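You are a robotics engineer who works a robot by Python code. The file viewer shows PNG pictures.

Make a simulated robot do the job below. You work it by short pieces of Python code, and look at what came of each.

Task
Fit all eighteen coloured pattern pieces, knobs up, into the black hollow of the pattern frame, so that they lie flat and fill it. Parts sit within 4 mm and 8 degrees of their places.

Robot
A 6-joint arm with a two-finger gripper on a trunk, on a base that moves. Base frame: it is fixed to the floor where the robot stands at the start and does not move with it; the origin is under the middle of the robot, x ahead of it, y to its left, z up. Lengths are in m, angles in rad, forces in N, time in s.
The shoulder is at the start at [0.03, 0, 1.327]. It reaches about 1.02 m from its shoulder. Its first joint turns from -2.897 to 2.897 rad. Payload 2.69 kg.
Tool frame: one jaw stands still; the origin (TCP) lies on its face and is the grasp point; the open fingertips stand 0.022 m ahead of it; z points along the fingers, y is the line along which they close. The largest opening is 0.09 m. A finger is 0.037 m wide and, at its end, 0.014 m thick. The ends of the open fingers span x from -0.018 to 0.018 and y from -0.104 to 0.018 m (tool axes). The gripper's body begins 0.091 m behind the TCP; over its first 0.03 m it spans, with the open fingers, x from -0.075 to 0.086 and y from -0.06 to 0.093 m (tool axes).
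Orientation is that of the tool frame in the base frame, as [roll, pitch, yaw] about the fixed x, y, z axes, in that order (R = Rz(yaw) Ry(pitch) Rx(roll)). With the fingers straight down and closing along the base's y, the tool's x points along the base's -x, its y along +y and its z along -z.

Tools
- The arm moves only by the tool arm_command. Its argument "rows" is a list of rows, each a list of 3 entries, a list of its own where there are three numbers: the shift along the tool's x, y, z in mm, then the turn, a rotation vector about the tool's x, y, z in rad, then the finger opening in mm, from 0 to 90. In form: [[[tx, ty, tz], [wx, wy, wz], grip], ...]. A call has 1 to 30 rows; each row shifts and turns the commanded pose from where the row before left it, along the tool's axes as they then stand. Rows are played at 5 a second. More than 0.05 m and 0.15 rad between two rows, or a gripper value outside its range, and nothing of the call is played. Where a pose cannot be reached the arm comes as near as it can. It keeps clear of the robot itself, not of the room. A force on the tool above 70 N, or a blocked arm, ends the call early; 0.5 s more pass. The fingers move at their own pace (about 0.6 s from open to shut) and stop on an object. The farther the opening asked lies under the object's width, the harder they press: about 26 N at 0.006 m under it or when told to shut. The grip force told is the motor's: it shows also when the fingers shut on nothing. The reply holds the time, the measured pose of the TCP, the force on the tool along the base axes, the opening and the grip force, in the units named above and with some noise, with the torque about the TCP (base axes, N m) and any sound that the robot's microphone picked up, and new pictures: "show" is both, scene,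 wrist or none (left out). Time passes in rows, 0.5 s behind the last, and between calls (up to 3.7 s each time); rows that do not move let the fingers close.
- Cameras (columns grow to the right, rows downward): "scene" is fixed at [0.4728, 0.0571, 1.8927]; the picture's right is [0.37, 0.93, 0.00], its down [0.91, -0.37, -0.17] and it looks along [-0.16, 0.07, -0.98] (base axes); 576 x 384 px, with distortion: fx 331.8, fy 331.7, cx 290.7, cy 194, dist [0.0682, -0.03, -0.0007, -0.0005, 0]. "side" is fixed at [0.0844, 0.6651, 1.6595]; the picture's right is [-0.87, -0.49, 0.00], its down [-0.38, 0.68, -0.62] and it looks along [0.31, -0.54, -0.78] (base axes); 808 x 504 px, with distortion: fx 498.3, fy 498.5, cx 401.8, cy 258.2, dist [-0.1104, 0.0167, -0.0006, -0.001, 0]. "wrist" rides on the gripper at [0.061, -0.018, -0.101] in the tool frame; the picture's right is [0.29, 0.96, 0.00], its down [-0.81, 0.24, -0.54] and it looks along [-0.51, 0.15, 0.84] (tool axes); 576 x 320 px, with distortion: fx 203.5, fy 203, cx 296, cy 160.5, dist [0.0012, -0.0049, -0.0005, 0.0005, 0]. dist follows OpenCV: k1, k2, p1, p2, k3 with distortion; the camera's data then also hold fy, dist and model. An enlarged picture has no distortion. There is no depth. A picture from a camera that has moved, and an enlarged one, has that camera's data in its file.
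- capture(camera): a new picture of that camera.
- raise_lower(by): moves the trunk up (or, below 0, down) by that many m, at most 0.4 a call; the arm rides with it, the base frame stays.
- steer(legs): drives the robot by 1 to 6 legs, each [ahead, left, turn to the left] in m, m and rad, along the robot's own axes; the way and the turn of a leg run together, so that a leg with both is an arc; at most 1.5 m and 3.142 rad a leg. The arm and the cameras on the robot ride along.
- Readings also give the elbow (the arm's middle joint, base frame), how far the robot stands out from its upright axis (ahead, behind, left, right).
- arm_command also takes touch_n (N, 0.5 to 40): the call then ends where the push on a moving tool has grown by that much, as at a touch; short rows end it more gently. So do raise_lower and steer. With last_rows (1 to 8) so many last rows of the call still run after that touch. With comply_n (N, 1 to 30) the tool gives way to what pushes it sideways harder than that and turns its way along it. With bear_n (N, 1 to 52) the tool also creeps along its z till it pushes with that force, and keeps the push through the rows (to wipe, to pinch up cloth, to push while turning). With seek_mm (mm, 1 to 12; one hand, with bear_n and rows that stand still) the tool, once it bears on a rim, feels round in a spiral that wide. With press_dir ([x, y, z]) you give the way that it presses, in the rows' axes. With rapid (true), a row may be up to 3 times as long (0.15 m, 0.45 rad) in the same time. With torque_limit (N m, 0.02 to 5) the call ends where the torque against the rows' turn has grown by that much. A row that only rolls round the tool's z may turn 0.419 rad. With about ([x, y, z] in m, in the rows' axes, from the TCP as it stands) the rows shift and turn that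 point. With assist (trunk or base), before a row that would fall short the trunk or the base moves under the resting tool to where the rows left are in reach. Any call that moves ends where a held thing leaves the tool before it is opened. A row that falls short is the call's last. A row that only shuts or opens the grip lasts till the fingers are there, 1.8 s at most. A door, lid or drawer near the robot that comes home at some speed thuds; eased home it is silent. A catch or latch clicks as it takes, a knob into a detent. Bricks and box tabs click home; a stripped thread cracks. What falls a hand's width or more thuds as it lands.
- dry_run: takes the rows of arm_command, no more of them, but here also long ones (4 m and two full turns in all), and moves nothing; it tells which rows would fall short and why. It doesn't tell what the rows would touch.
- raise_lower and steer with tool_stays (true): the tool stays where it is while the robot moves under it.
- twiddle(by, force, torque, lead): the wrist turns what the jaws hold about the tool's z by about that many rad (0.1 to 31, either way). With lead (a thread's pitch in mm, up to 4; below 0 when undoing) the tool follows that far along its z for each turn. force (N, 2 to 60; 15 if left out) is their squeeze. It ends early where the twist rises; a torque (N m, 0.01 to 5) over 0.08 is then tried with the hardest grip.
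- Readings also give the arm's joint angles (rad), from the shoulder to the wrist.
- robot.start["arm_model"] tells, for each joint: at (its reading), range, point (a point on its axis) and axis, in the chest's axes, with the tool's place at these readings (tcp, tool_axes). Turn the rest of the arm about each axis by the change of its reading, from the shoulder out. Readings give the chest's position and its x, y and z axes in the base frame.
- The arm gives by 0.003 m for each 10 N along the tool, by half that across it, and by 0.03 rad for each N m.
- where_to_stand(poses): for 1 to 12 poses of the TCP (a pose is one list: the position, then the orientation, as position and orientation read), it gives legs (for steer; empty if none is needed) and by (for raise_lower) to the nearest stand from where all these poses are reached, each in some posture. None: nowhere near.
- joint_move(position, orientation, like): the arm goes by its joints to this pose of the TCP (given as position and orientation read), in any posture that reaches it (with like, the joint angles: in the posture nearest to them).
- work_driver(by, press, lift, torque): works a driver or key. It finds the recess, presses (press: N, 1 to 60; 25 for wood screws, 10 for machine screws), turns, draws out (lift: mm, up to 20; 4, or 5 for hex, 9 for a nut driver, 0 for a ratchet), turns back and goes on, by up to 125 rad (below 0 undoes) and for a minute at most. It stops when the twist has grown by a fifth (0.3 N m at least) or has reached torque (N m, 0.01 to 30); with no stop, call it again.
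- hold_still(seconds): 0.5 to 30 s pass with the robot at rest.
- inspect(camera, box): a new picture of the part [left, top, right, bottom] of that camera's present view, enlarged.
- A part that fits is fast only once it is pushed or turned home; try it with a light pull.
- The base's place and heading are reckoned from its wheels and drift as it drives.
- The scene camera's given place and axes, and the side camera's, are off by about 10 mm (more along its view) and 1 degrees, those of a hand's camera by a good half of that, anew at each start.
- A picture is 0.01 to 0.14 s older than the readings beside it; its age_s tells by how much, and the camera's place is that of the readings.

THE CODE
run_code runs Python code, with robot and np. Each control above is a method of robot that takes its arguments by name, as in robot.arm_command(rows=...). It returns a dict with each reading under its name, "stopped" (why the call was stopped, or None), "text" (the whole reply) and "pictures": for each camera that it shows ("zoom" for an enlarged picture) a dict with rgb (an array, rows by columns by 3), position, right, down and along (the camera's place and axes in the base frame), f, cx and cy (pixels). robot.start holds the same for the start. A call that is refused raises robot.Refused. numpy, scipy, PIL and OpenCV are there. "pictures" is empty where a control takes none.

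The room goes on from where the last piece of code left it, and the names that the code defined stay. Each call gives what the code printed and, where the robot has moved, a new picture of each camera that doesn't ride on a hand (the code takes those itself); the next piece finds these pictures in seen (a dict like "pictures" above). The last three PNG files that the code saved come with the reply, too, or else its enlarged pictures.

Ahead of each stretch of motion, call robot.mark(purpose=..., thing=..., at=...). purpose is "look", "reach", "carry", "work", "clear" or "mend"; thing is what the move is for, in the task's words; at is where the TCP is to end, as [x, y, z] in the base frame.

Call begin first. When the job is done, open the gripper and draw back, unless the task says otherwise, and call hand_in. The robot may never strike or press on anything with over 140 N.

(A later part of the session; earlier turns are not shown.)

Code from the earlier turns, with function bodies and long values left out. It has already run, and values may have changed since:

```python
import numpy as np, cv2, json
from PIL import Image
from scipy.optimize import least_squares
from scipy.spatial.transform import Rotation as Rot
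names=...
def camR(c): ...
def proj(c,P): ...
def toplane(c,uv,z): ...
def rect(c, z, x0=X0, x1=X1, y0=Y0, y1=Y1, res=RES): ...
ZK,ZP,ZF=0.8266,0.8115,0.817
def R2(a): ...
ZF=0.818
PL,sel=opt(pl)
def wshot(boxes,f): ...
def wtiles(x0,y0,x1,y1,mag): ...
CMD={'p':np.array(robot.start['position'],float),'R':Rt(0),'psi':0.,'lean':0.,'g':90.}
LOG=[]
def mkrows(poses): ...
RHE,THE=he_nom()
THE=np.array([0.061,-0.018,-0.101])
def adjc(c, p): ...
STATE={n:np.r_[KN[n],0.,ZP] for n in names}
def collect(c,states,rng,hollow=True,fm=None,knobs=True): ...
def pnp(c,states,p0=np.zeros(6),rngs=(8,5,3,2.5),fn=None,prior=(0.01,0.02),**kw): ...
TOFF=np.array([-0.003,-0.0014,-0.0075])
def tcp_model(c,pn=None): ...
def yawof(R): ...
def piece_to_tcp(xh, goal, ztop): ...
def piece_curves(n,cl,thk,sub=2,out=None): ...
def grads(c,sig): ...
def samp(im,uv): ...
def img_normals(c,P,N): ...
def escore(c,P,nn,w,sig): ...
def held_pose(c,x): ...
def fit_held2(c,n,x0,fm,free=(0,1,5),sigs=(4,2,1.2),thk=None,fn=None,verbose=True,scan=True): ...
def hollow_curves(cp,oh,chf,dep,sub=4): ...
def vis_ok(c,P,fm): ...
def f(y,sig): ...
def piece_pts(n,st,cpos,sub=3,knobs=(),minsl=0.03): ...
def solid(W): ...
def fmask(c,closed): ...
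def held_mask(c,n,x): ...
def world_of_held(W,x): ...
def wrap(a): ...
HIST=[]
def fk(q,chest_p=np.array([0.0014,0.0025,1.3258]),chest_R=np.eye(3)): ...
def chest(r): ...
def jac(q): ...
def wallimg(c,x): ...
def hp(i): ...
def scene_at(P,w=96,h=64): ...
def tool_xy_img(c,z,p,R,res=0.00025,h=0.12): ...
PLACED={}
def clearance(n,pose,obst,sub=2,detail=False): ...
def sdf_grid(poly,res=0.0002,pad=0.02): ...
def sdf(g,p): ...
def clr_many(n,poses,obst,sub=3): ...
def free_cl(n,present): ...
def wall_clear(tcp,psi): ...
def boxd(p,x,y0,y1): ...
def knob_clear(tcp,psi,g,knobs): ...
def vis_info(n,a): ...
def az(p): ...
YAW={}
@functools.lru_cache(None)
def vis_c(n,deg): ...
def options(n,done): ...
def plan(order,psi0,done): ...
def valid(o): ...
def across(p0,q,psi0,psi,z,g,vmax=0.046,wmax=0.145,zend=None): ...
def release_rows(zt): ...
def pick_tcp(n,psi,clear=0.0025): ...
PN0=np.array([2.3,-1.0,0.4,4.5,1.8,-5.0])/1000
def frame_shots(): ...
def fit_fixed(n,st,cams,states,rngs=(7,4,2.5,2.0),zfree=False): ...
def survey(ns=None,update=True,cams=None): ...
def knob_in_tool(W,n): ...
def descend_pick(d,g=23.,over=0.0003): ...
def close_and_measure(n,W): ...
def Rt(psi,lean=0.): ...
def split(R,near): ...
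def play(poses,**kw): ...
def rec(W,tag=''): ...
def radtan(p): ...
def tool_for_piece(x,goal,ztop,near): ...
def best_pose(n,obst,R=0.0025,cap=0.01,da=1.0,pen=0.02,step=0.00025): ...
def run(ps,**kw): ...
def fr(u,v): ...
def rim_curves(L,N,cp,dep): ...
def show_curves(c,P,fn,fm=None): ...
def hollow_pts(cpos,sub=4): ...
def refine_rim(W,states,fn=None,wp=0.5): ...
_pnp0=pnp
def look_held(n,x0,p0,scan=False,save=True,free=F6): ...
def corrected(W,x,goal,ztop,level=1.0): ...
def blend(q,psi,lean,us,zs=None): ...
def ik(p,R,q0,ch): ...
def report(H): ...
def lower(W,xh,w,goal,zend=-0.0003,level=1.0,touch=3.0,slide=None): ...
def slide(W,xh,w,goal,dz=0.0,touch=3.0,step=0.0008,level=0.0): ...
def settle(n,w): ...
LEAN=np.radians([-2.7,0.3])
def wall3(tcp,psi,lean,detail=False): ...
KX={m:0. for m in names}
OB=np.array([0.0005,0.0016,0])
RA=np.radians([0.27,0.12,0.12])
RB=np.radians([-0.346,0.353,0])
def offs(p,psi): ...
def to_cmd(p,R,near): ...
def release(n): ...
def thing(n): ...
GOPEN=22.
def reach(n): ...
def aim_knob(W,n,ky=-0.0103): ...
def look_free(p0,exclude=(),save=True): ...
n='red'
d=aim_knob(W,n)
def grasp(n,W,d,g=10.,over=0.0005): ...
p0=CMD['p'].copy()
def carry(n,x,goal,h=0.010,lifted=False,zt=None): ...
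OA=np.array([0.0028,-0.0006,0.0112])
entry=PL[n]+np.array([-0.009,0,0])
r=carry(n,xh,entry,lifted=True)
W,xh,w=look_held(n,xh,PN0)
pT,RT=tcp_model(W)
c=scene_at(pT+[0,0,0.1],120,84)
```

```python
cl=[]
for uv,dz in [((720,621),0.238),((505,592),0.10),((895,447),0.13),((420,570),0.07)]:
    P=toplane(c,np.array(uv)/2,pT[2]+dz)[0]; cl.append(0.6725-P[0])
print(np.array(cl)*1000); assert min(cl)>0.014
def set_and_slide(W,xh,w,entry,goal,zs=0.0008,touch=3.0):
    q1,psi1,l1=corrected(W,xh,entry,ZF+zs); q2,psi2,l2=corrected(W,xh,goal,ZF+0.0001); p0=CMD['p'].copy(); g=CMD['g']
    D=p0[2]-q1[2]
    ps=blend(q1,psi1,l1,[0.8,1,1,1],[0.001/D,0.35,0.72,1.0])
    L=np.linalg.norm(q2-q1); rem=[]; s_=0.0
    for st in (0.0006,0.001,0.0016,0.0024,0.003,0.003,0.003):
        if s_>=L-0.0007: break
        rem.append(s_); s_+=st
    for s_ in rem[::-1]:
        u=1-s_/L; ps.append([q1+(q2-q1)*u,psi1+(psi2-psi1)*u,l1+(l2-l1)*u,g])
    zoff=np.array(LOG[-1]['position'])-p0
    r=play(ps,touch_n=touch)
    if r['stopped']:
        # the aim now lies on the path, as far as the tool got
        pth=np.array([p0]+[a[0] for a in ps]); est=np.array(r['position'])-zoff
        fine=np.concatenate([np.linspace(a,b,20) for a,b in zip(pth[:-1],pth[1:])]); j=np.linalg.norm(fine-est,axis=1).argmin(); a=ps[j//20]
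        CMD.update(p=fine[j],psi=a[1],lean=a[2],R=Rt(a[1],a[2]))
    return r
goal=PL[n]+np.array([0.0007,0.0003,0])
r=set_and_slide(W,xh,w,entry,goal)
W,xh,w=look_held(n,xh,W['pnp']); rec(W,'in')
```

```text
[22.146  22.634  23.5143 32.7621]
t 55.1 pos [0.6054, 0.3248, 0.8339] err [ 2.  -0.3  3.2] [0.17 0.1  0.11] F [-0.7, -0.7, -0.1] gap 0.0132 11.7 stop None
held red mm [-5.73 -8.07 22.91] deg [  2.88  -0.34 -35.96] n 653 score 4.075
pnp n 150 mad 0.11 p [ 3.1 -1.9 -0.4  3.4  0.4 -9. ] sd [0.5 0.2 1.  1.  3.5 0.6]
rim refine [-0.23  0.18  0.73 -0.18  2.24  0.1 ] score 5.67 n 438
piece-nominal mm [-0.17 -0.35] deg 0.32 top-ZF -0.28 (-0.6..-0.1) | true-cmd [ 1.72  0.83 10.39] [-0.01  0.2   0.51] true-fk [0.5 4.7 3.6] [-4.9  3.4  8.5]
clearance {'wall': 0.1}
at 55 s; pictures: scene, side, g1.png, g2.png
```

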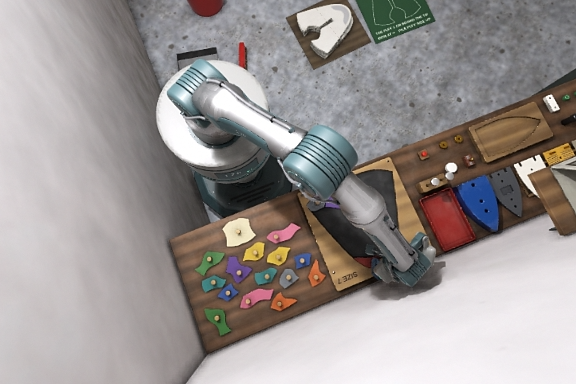

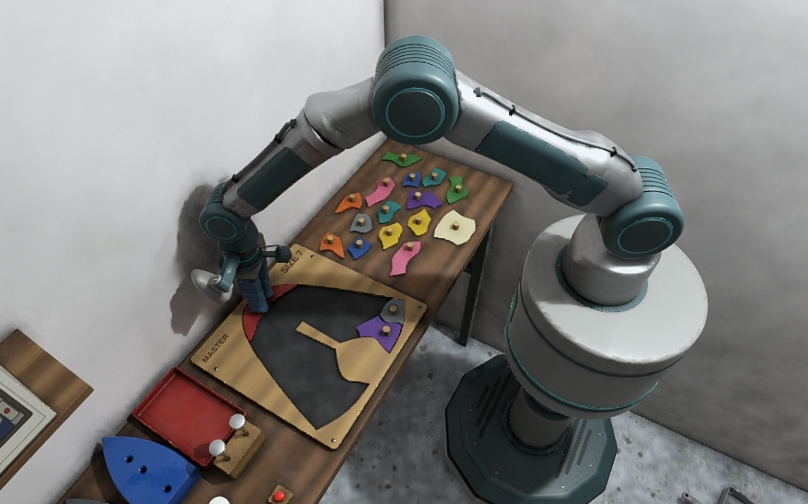

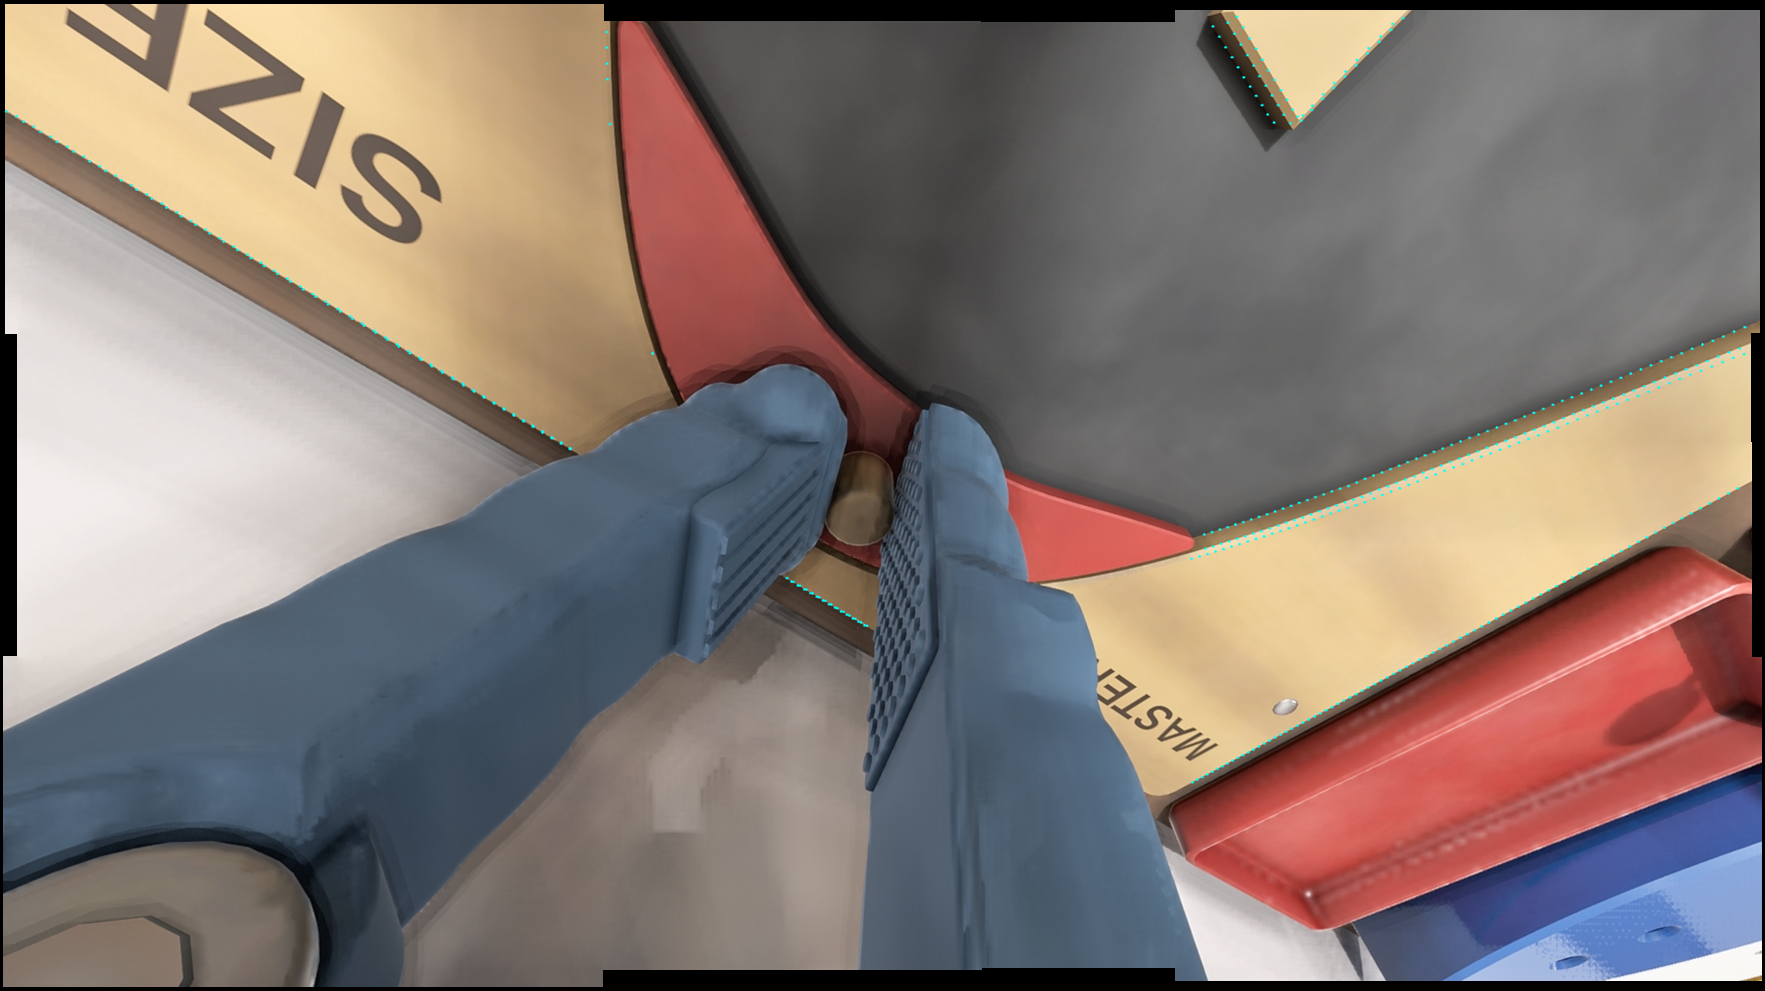

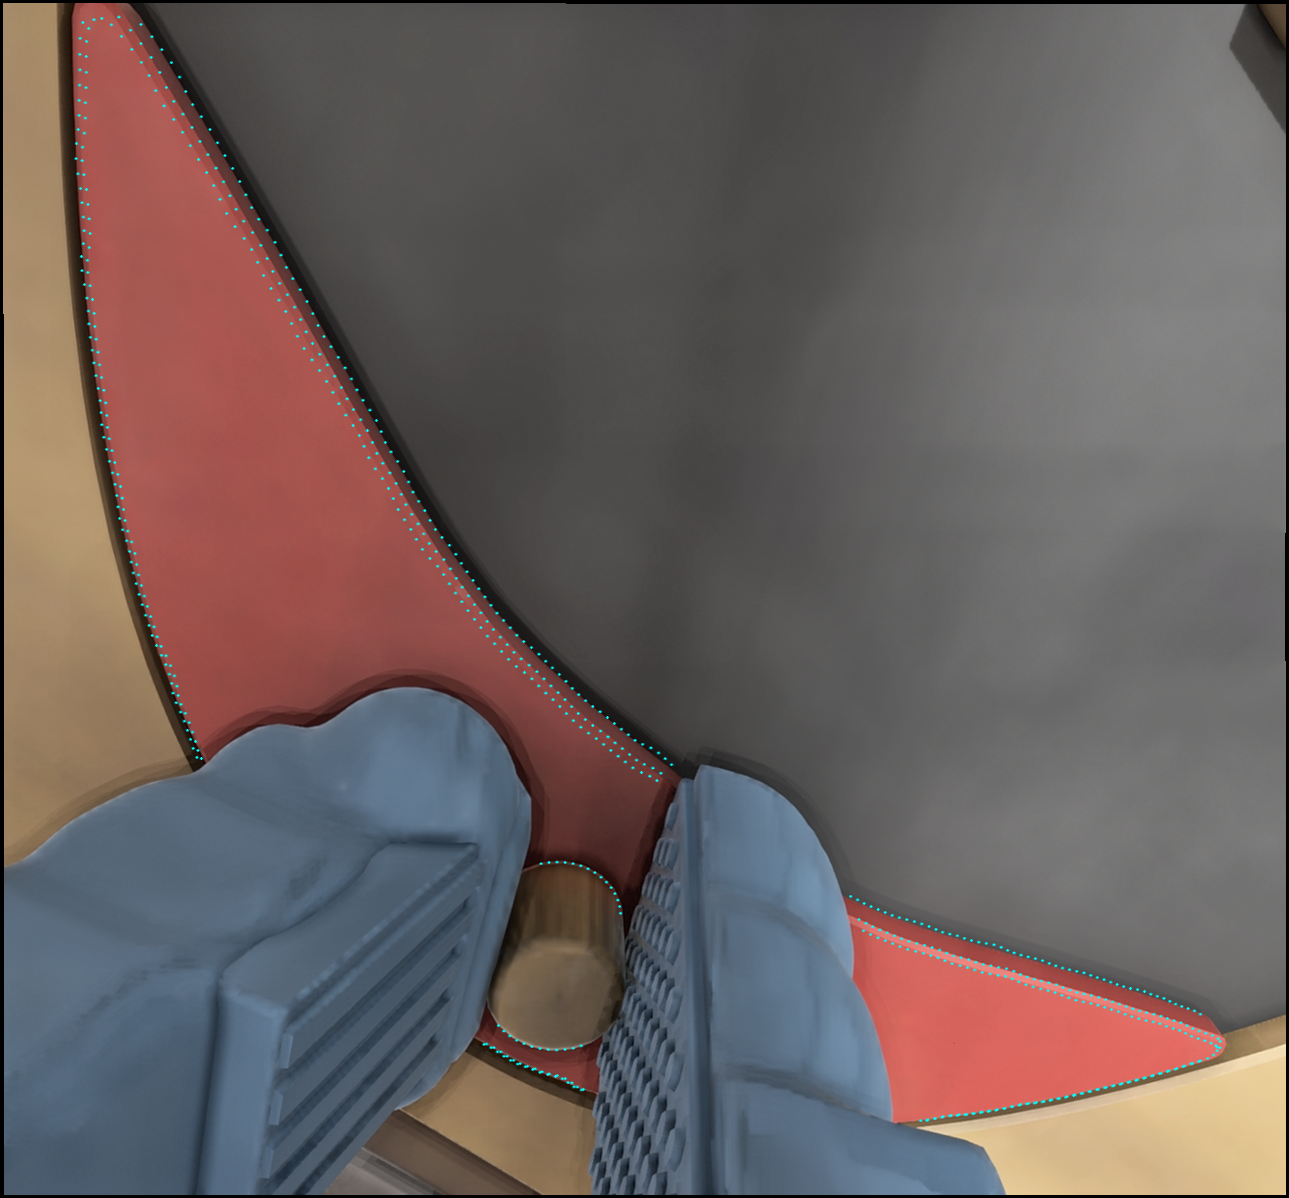

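```python
r=slide(W,xh,w,PL[n]+np.array([0.0013,0.0007,0]),touch=3.0)
W,xh,w=look_held(n,xh,W['pnp'],save=False); rec(W,'slide')
```

```text
t 55.9 pos [0.6069, 0.3248, 0.8357] err [ 2.  -1.4  5. ] [-0.06  0.31 -0.31] F [-1.6, -1.6, 0.1] gap 0.0132 11.6 stop None
held red mm [-5.72 -8.07 22.97] deg [  2.82  -0.07 -36.14] n 651 score 3.98
pnp n 148 mad 0.06 p [ 3.2 -2.2 -0.4  4.5 -2.8 -8.2] sd [0.5 0.2 1.  1.  3.5 0.6]
rim refine [ 0.66  0.18  0.01  0.33 -2.38  0.45] score 5.54 n 430
piece-nominal mm [ 0.25 -0.34] deg -0.7 top-ZF 1.21 (0.9..1.9) | true-cmd [ 0.74  0.06 11.92] [-0.49  0.27 -0.01] true-fk [-0.4  4.2  5.4] [-10.6  -0.2   4.5]
clearance {'wall': 0.07}
at 56 s; pictures: scene, side, 770_zoom.png, 771_zoom.png, 772_zoom.png
```

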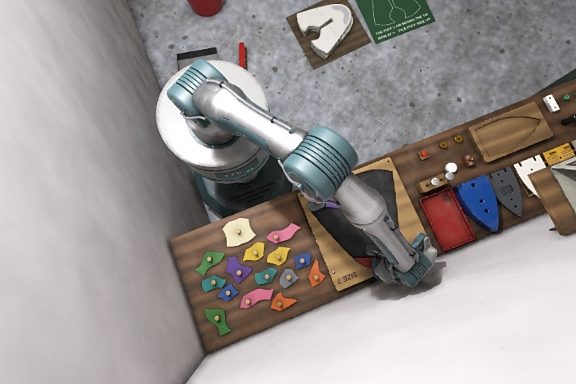

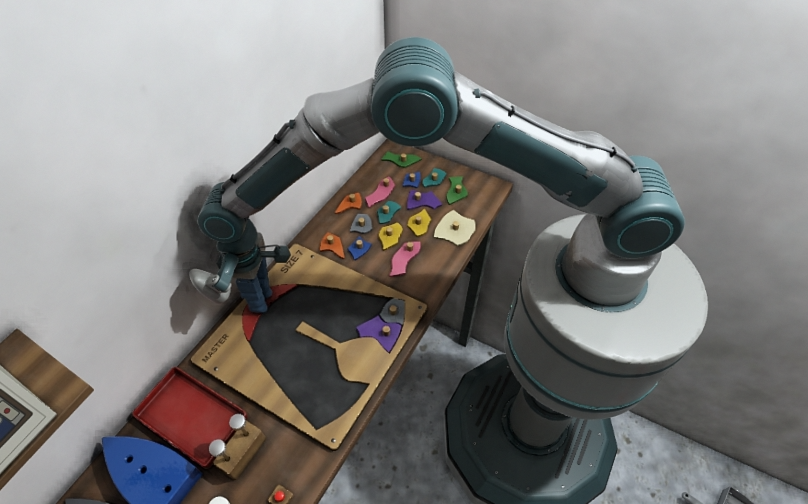

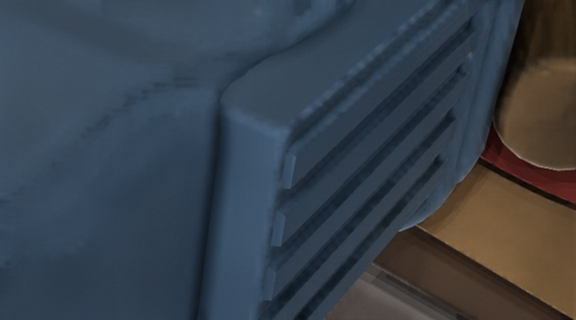

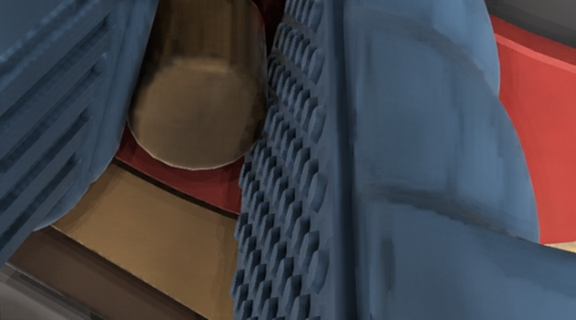

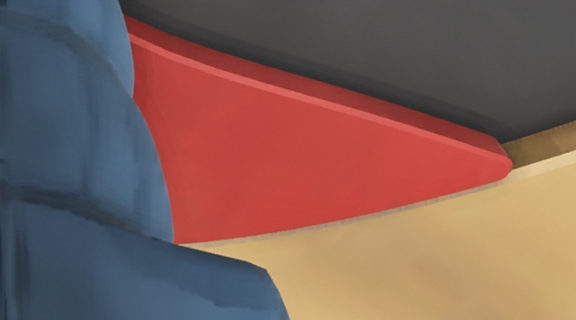

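```python
def release(n,dz=0.0):
    p=CMD['p'].copy(); psi=CMD['psi']; ln=CMD['lean']; ps=[]
    if dz>0.0004: p=p-[0,0,dz]; ps.append([p,psi,ln,CMD['g']])
    a=p+CMD['R'][:,1]*0.0022+[0,0,0.002]
    ps+=[[p,psi,ln,18.],[a,psi,ln,18.],[a+[0,0,0.010],psi,ln,18.],[a+[0,0,0.024],psi,ln,18.]]
    robot.mark(purpose='clear',thing=thing(n),at=[float(v) for v in ps[-1][0]])
    return play(ps)
settle(n,w); release(n,0.0009)
n='purpleB'; CUR=n; r=reach(n)
cams=survey()
W=look_free(PN0,save=False); rec(W,'hoverpick'); d=aim_knob(W,n)
def show_frame(cams,fn='g3.png'):
    Image.fromarray(rect(cams[0],ZF,0.31,0.65,0.15,0.49,0.0003)).save(fn)
show_frame(cams); print(clearance('red',STATE['red'],PLACED,detail=True))
```

```text
t 57.6 pos [0.6078, 0.3281, 0.8604] err [ 3.8 -0.1  4.5] [-0.06  0.31 -0.31] F [-0.3, 0.5, -1.0] gap 0.018 0.1 stop None
rows 16 wall 11.7 every row is in reach
t 61.7 pos [0.4822, -0.1024, 0.8483] err [0.4 0.1 3.5] [ 0.13  0.4  -0.29] F [0.2, 0.1, -0.5] gap 0.022 0.0 stop None
greyA    off [-0.64 -1.06] -0.19 moved [-0.01  0.01] 0.0 z -0.23 [0.71, 0.92]
purpleA  off [0.73 0.49] 0.46 moved [0.01 0.  ] 0.02 z -0.10 [0.87, 0.74]
red      off [ 0.71 -0.31] -0.24 moved [0.46 0.04] 0.46 z 0.37 [0.52, 0.54]
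pnp n 859 mad 0.38 p [ 2.9  0.1  0.8  4.1  2.  -6.1] sd [0.1 0.1 0.  0.3 0.3 0.2]
true-cmd [ 1.89  0.78 10.21] [0.09 0.55 0.1 ] true-fk [2.59 1.79 6.3 ] [-3.   6.   6.8]
to go [  2.12  -0.22 -20.54] tilt [-2.67  0.23]
{'wall': -0.38}
at 62 s; pictures: scene, side, g3.png
```

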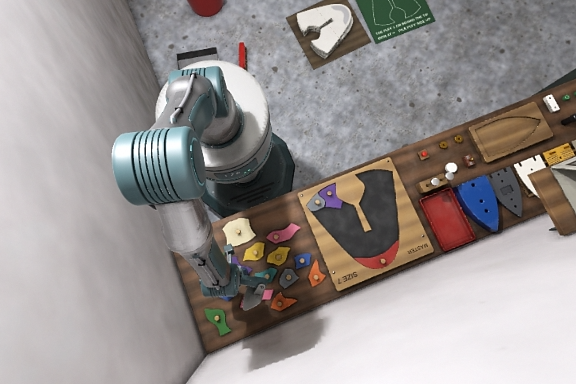

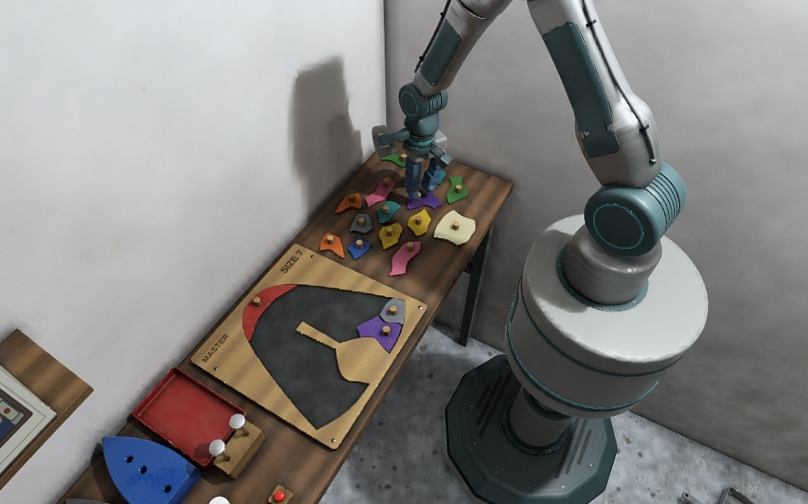

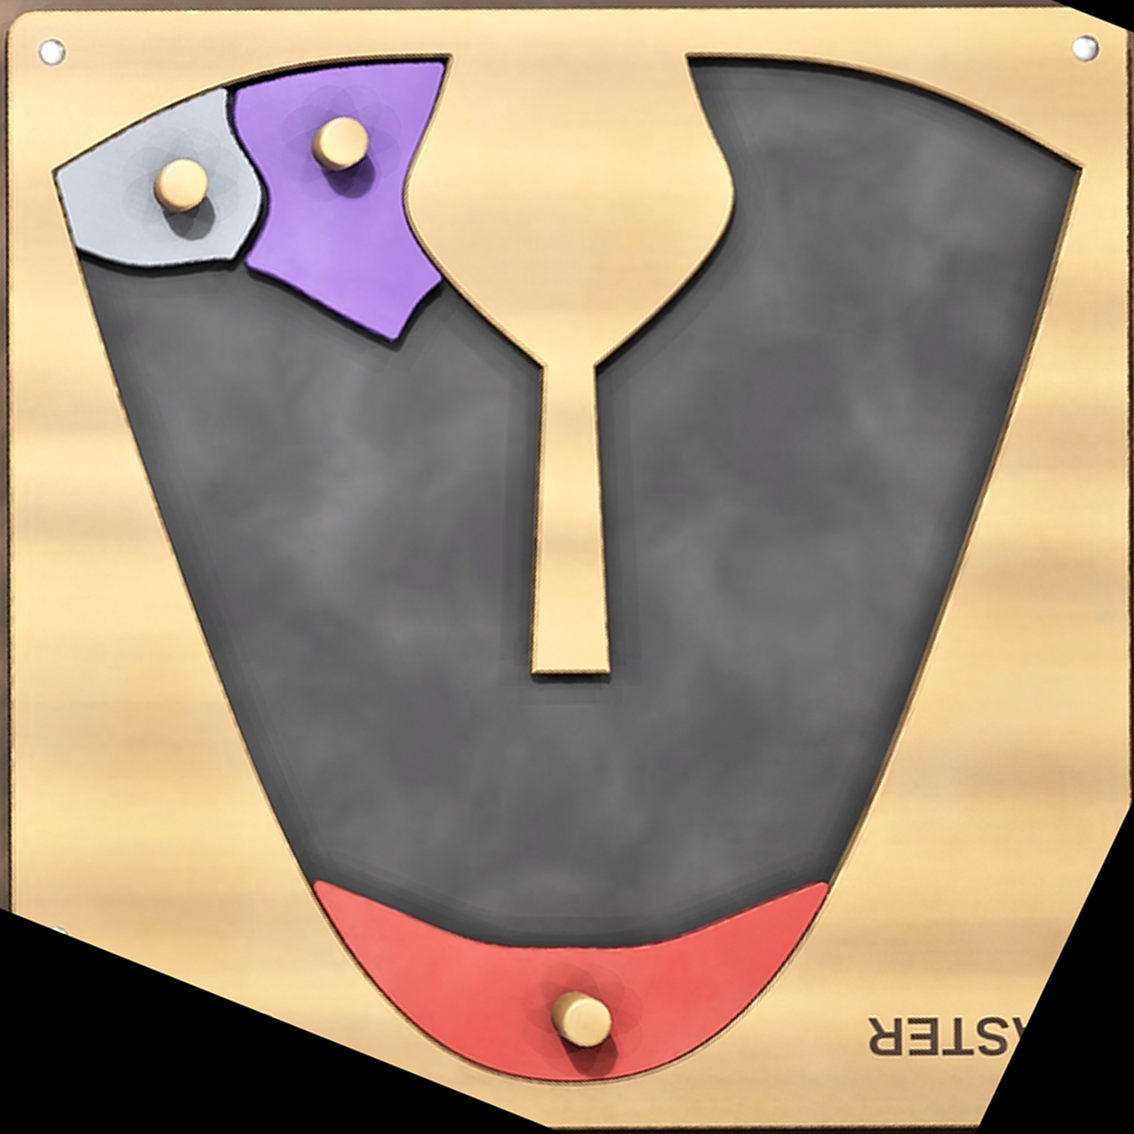

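```python
def entry_pose(n,goal,obst,want=0.003,Rm=0.012):
    g=np.arange(-Rm,Rm+1e-6,0.0005); a=np.radians([-3,-1.5,0,1.5,3])
    G=np.stack(np.meshgrid(g,g,a,indexing='ij'),-1).reshape(-1,3)
    C=np.min(list(clr_many(n,goal+G,obst,sub=4).values()),0)
    S=np.minimum(C,want)-0.06*np.hypot(G[:,0],G[:,1])-0.004*np.abs(G[:,2]); c0=np.min(list(clr_many(n,goal[None],obst).values()))
    for j in np.argsort(-S)[:400]:
        path=goal+G[j]*np.linspace(0,1,12)[:,None]
        if np.min(list(clr_many(n,path,obst).values()))>=min(c0,0)-0.00015: break
    print('entry',(G[j,:2]*1000).round(1),np.degrees(G[j,2]).round(1),'clear',round(C[j]*1000,2),'goal clear',round(float(c0)*1000,2))
    return goal+G[j]
def release(n,dz=0.0,pre=0.0008):
    psi=CMD['psi']; ln=CMD['lean']; y=CMD['R'][:,1]*[1,1,0]
    p=CMD['p']-[0,0,max(dz,0)]+y*pre; a=p+y*0.0018+[0,0,0.002]
    ps=[[p,psi,ln,CMD['g']],[p,psi,ln,18.],[a,psi,ln,18.],[a+[0,0,0.010],psi,ln,18.],[a+[0,0,0.024],psi,ln,18.]]
    robot.mark(purpose='clear',thing=thing(n),at=[float(v) for v in ps[-1][0]])
    return play(ps)
W,xh,w=grasp(n,W,d); assert 0.012<LOG[-1]['finger_gap']<0.0145
goal=PL[n]+np.array([-0.0006,-0.0005,0]); entry=entry_pose(n,goal,PLACED)
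r=carry(n,xh,entry)
W,xh,w=look_held(n,xh,PN0); rec(W,'hoverplace')
```

```text
t 63.7 pos [0.483, -0.1018, 0.8285] err [-1.   1.   4.8] [ 0.13  0.4  -0.29] F [0.7, 0.3, 1.2] gap 0.022 0.0 stop stopped in row 6: the force on the tool changed by as much as was asked; the commanded pose now lies on the row's line, as far along as the tool got
pnp n 746 mad 0.41 p [ 2.9  0.6  1.7  3.5  0.3 -6.9] sd [0.1 0.1 0.  0.3 0.3 0.2]
true-cmd [ 1.88 -0.06  9.33] [0.08 0.52 0.08] true-fk [4.03 1.71 6.57] [-4.2  3.   7.3]
to go [0.01 0.84 0.14] tilt [-2.68  0.2 ]
t 64.4 pos [0.4831, -0.1016, 0.8285] err [-0.9  1.2  3.5] [ 0.1  -0.12 -0.34] F [-0.8, -1.2, 3.3] gap 0.013 14.4 stop None
held purpleB mm [ 0.52 -7.97 21.62] deg [ 3.93  0.21 30.35] n 454 score 3.868
pnp n 708 mad 0.38 p [ 2.1 -0.2  1.7  4.1  1.  -6.6] sd [0.1 0.1 0.  0.3 0.3 0.2]
rim refine [-0.21  0.07 -0.21  1.03  0.25  0.38] score 4.8 n 1533
piece-nominal mm [ 129.53 -499.79] deg -150.66 top-ZF -5.61 (-6.3..-4.8) | true-cmd [ 1.73 -0.09  9.42] [0.09 0.13 0.06] true-fk [2.9 2.  6. ] [-2.4  5.6  5. ]
on table: moved [0.68 1.35] 0.29 z 0.89
entry [4. 5.] 0.0 clear 3.0 goal clear -0.13
rows 27 wall 101.9 every row is in reach
t 70.8 pos [0.3535, 0.3955, 0.844] err [4.7 1.7 5.1] [-0.05 -0.   -0.34] F [0.1, -0.3, 0.0] gap 0.0127 14.8 stop None
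held purpleB mm [ 0.49 -7.89 21.53] deg [ 3.99  0.44 30.38] n 454 score 4.645
pnp n 194 mad 0.14 p [ 1.6 -2.8 -1.1  7.2 14.3 -6.8] sd [0.3 0.2 0.1 1.  1.7 0.5]
rim refine [  2.59  -0.79   0.07  -2.7  -13.23  -1.  ] score 5.51 n 595
piece-nominal mm [6.11 5.79] deg -0.07 top-ZF 10.18 (9.9..10.4) | true-cmd [ 4.05  0.42 11.32] [-0.1  -0.1   0.01] true-fk [-0.9  0.5  3.4] [-4.1 -2.   6.3]
clearance {'wall': 3.5}
at 71 s; pictures: scene, side, g1.png, g2.png
```

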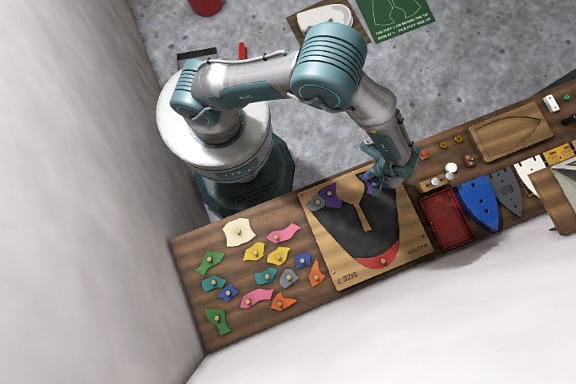

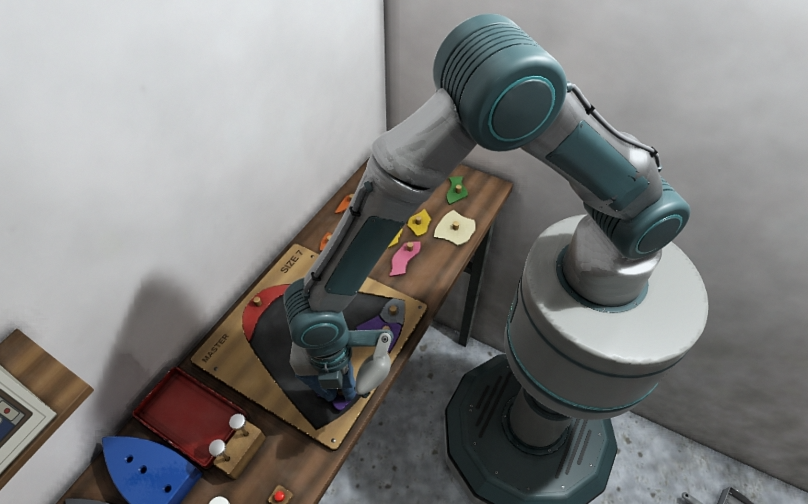

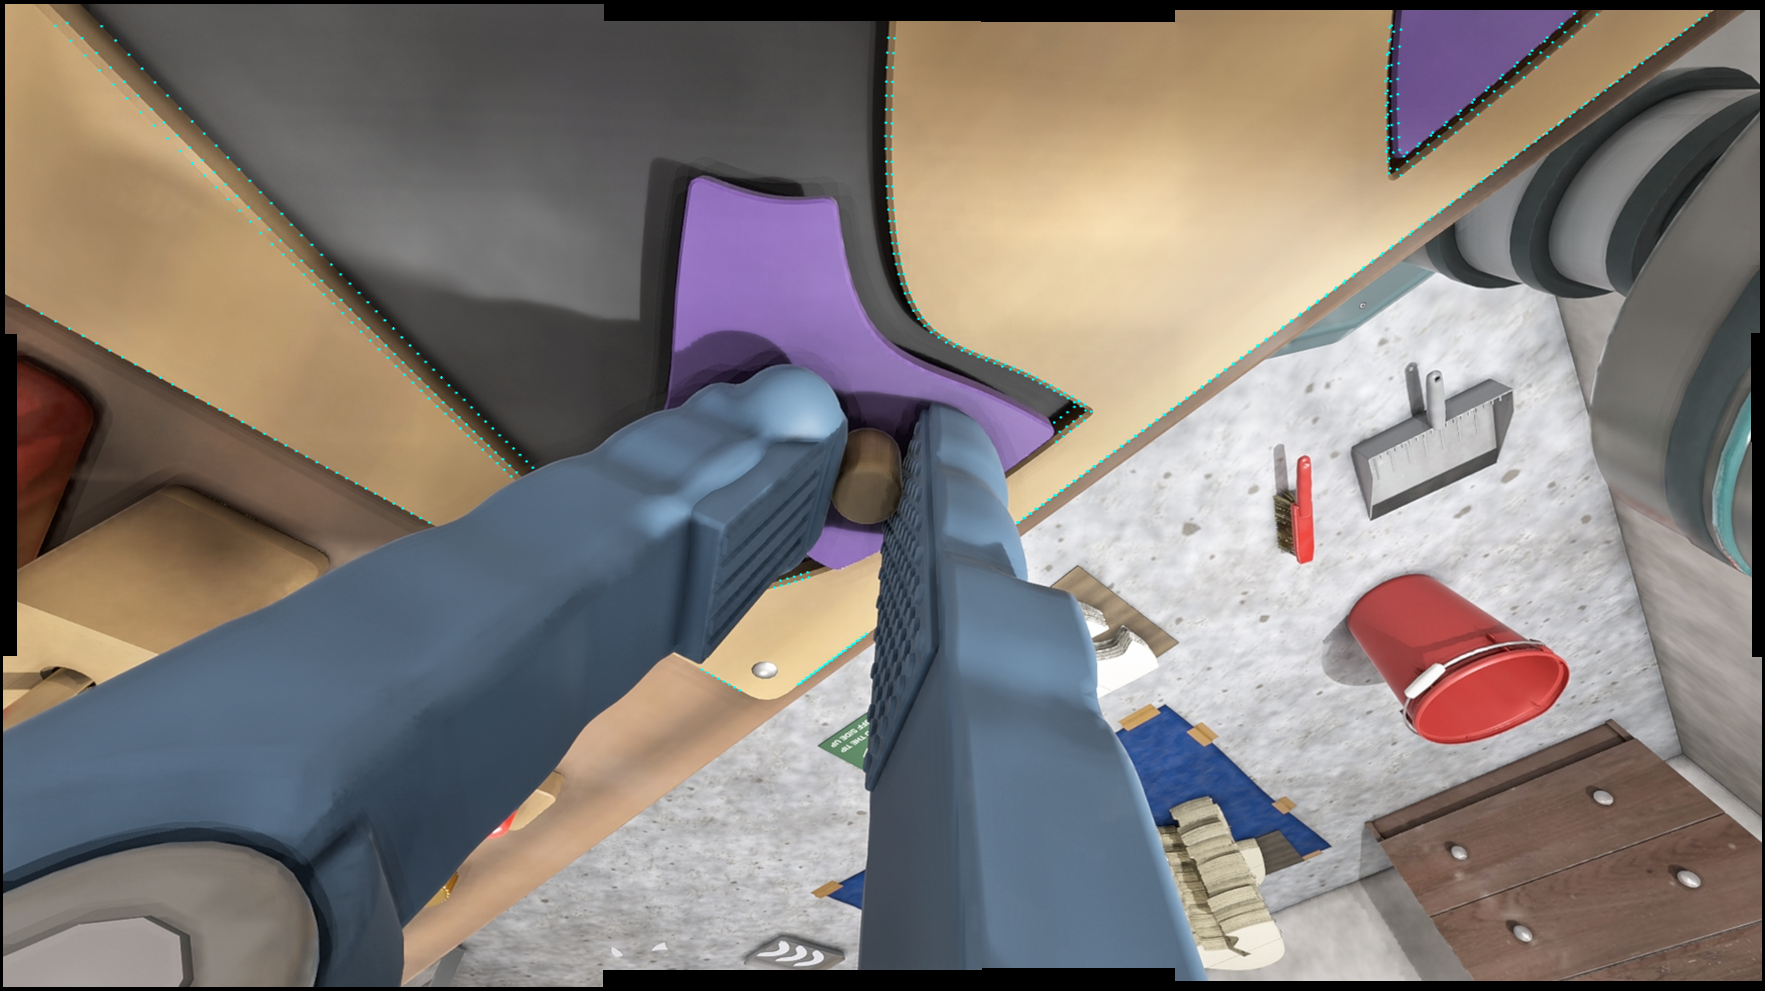

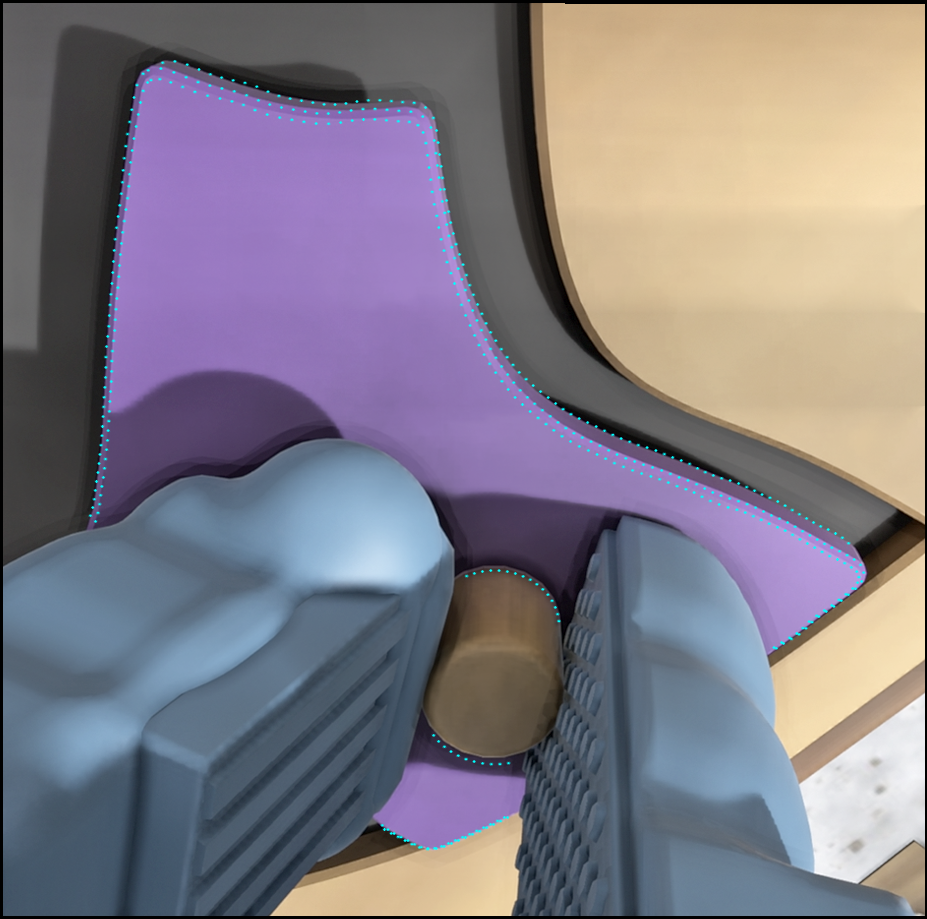

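```python
def fit_cal(verbose=True):
    global CAL
    H=[h for h in HIST if h['r']['chest position'][2]<1.15]; A_=[];Yp=[];Yr=[]
    for h in H:
        pf,Rf=fk(h['r']['joint angles'],*chest(h['r'])); h['fk']=(pf,Rf)
    def model(c,pf,Rf):
        return pf+c[:3]+Rf@np.r_[c[3:5],0]+c[11:17].reshape(3,2)@(pf[:2]-[0.45,0.15]),Rot.from_rotvec(c[5:8]+Rf@np.r_[c[8:10],0]).as_matrix()@Rf
    def rs(c):
        r=[]
        for h in H:
            p,R=model(c,*h['fk']); r+=[(h['true']-p)/0.0005,Rot.from_matrix(h['Rt']@R.T).as_rotvec()/0.001]
        return np.concatenate(r+[c[10:]/0.01])
    s=least_squares(rs,np.zeros(17),x_scale=0.001,loss='soft_l1'); c=s.x; CAL=lambda pf,Rf:model(c,pf,Rf)
    if verbose: print((c*1000).round(1),np.std(s.fun[:-7].reshape(-1,6),0).round(2))
fit_cal()
def prior_p(W):
    p,R=CAL(*fk(LOG[-1]['joint angles'],*chest(LOG[-1]))); Rc=R@RHE; pc=p+R@(THE-TOFF); Rw=camR(W)
    return np.r_[Rw.T@(pc-W['position']),Rot.from_matrix(Rw.T@Rc).as_rotvec()]
def pnp(c,states,p0=None,rngs=None,fn=None,prior=None,**kw):
    return _pnp0(c,states,p0=prior_p(c),rngs=(10,7,4.5,3,2.5),fn=fn,prior=(0.0006,0.0006),**kw)
import inspect as _i
def _pnp0(c,states,p0=np.zeros(6),rngs=(8,5,3,2.5),fn=None,prior=(0.01,0.02),**kw):
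    c['_f']=c['rgb'].astype(np.float32); fm=c['_fm']; p=p0.copy()
    for rng in rngs:
        P,q,nn=collect(adjc(c,p),states,rng,fm=fm,**kw); fs=rng/5
        def rs(x):
            r=np.sum((proj(adjc(c,x),P)-q)*nn,1); r=np.sign(r)*fs*np.sqrt(np.log1p((r/fs)**2))
            return np.r_[r,(x[:3]-p0[:3])/prior[0],(x[3:]-p0[3:])/prior[1]]
        s=least_squares(rs,p,x_scale=0.001); p=s.x
    print('pnp n',len(P),'mad',np.median(np.abs(s.fun[:-6])).round(2),'vs prior',((p-p0)*1000).round(1))
    if fn: show_curves(adjc(c,p),P,fn)
    c['pnp']=p
    return p
r=set_and_slide(W,xh,w,entry,goal)
W,xh,w=look_held(n,xh,None); rec(W,'in')
```

```text
[ 1.2  0.6  5.5 -1.   2.5 -1.6  0.8  6.6  2.9  2.7  0.  -4.7  1.5  4.3  1.6 -1.9 -0.9] [1.14 0.61 1.67 1.53 1.39 1.05]
t 72.6 pos [0.3507, 0.3938, 0.8339] err [8.7 6.5 5.1] [-0.12 -0.04 -0.53] F [-0.1, -0.2, 1.5] gap 0.0127 14.3 stop stopped in row 6: the force on the tool changed by as much as was asked; the commanded pose now lies on the row's line, as far along as the tool got
held purpleB mm [ 0.74 -8.08 21.37] deg [ 4.5   0.6  30.41] n 453 score 4.656
pnp n 184 mad 0.12 vs prior [-0.8 -1.1  1.4  0.2  0.1  0. ]
rim refine [-0.1   0.02 -0.01  0.34  0.26 -0.22] score 5.54 n 593
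piece-nominal mm [2.92 3.24] deg -0.11 top-ZF 0.79 (0.5..1.4) | true-cmd [ 3.43 -0.46 11.19] [-0.14 -0.18 -0.13] true-fk [-0.1  0.6  3.8] [-2.9 -3.3  7.2]
clearance {'wall': 2.47}
at 73 s; pictures: scene, side, g1.png, g2.png
```

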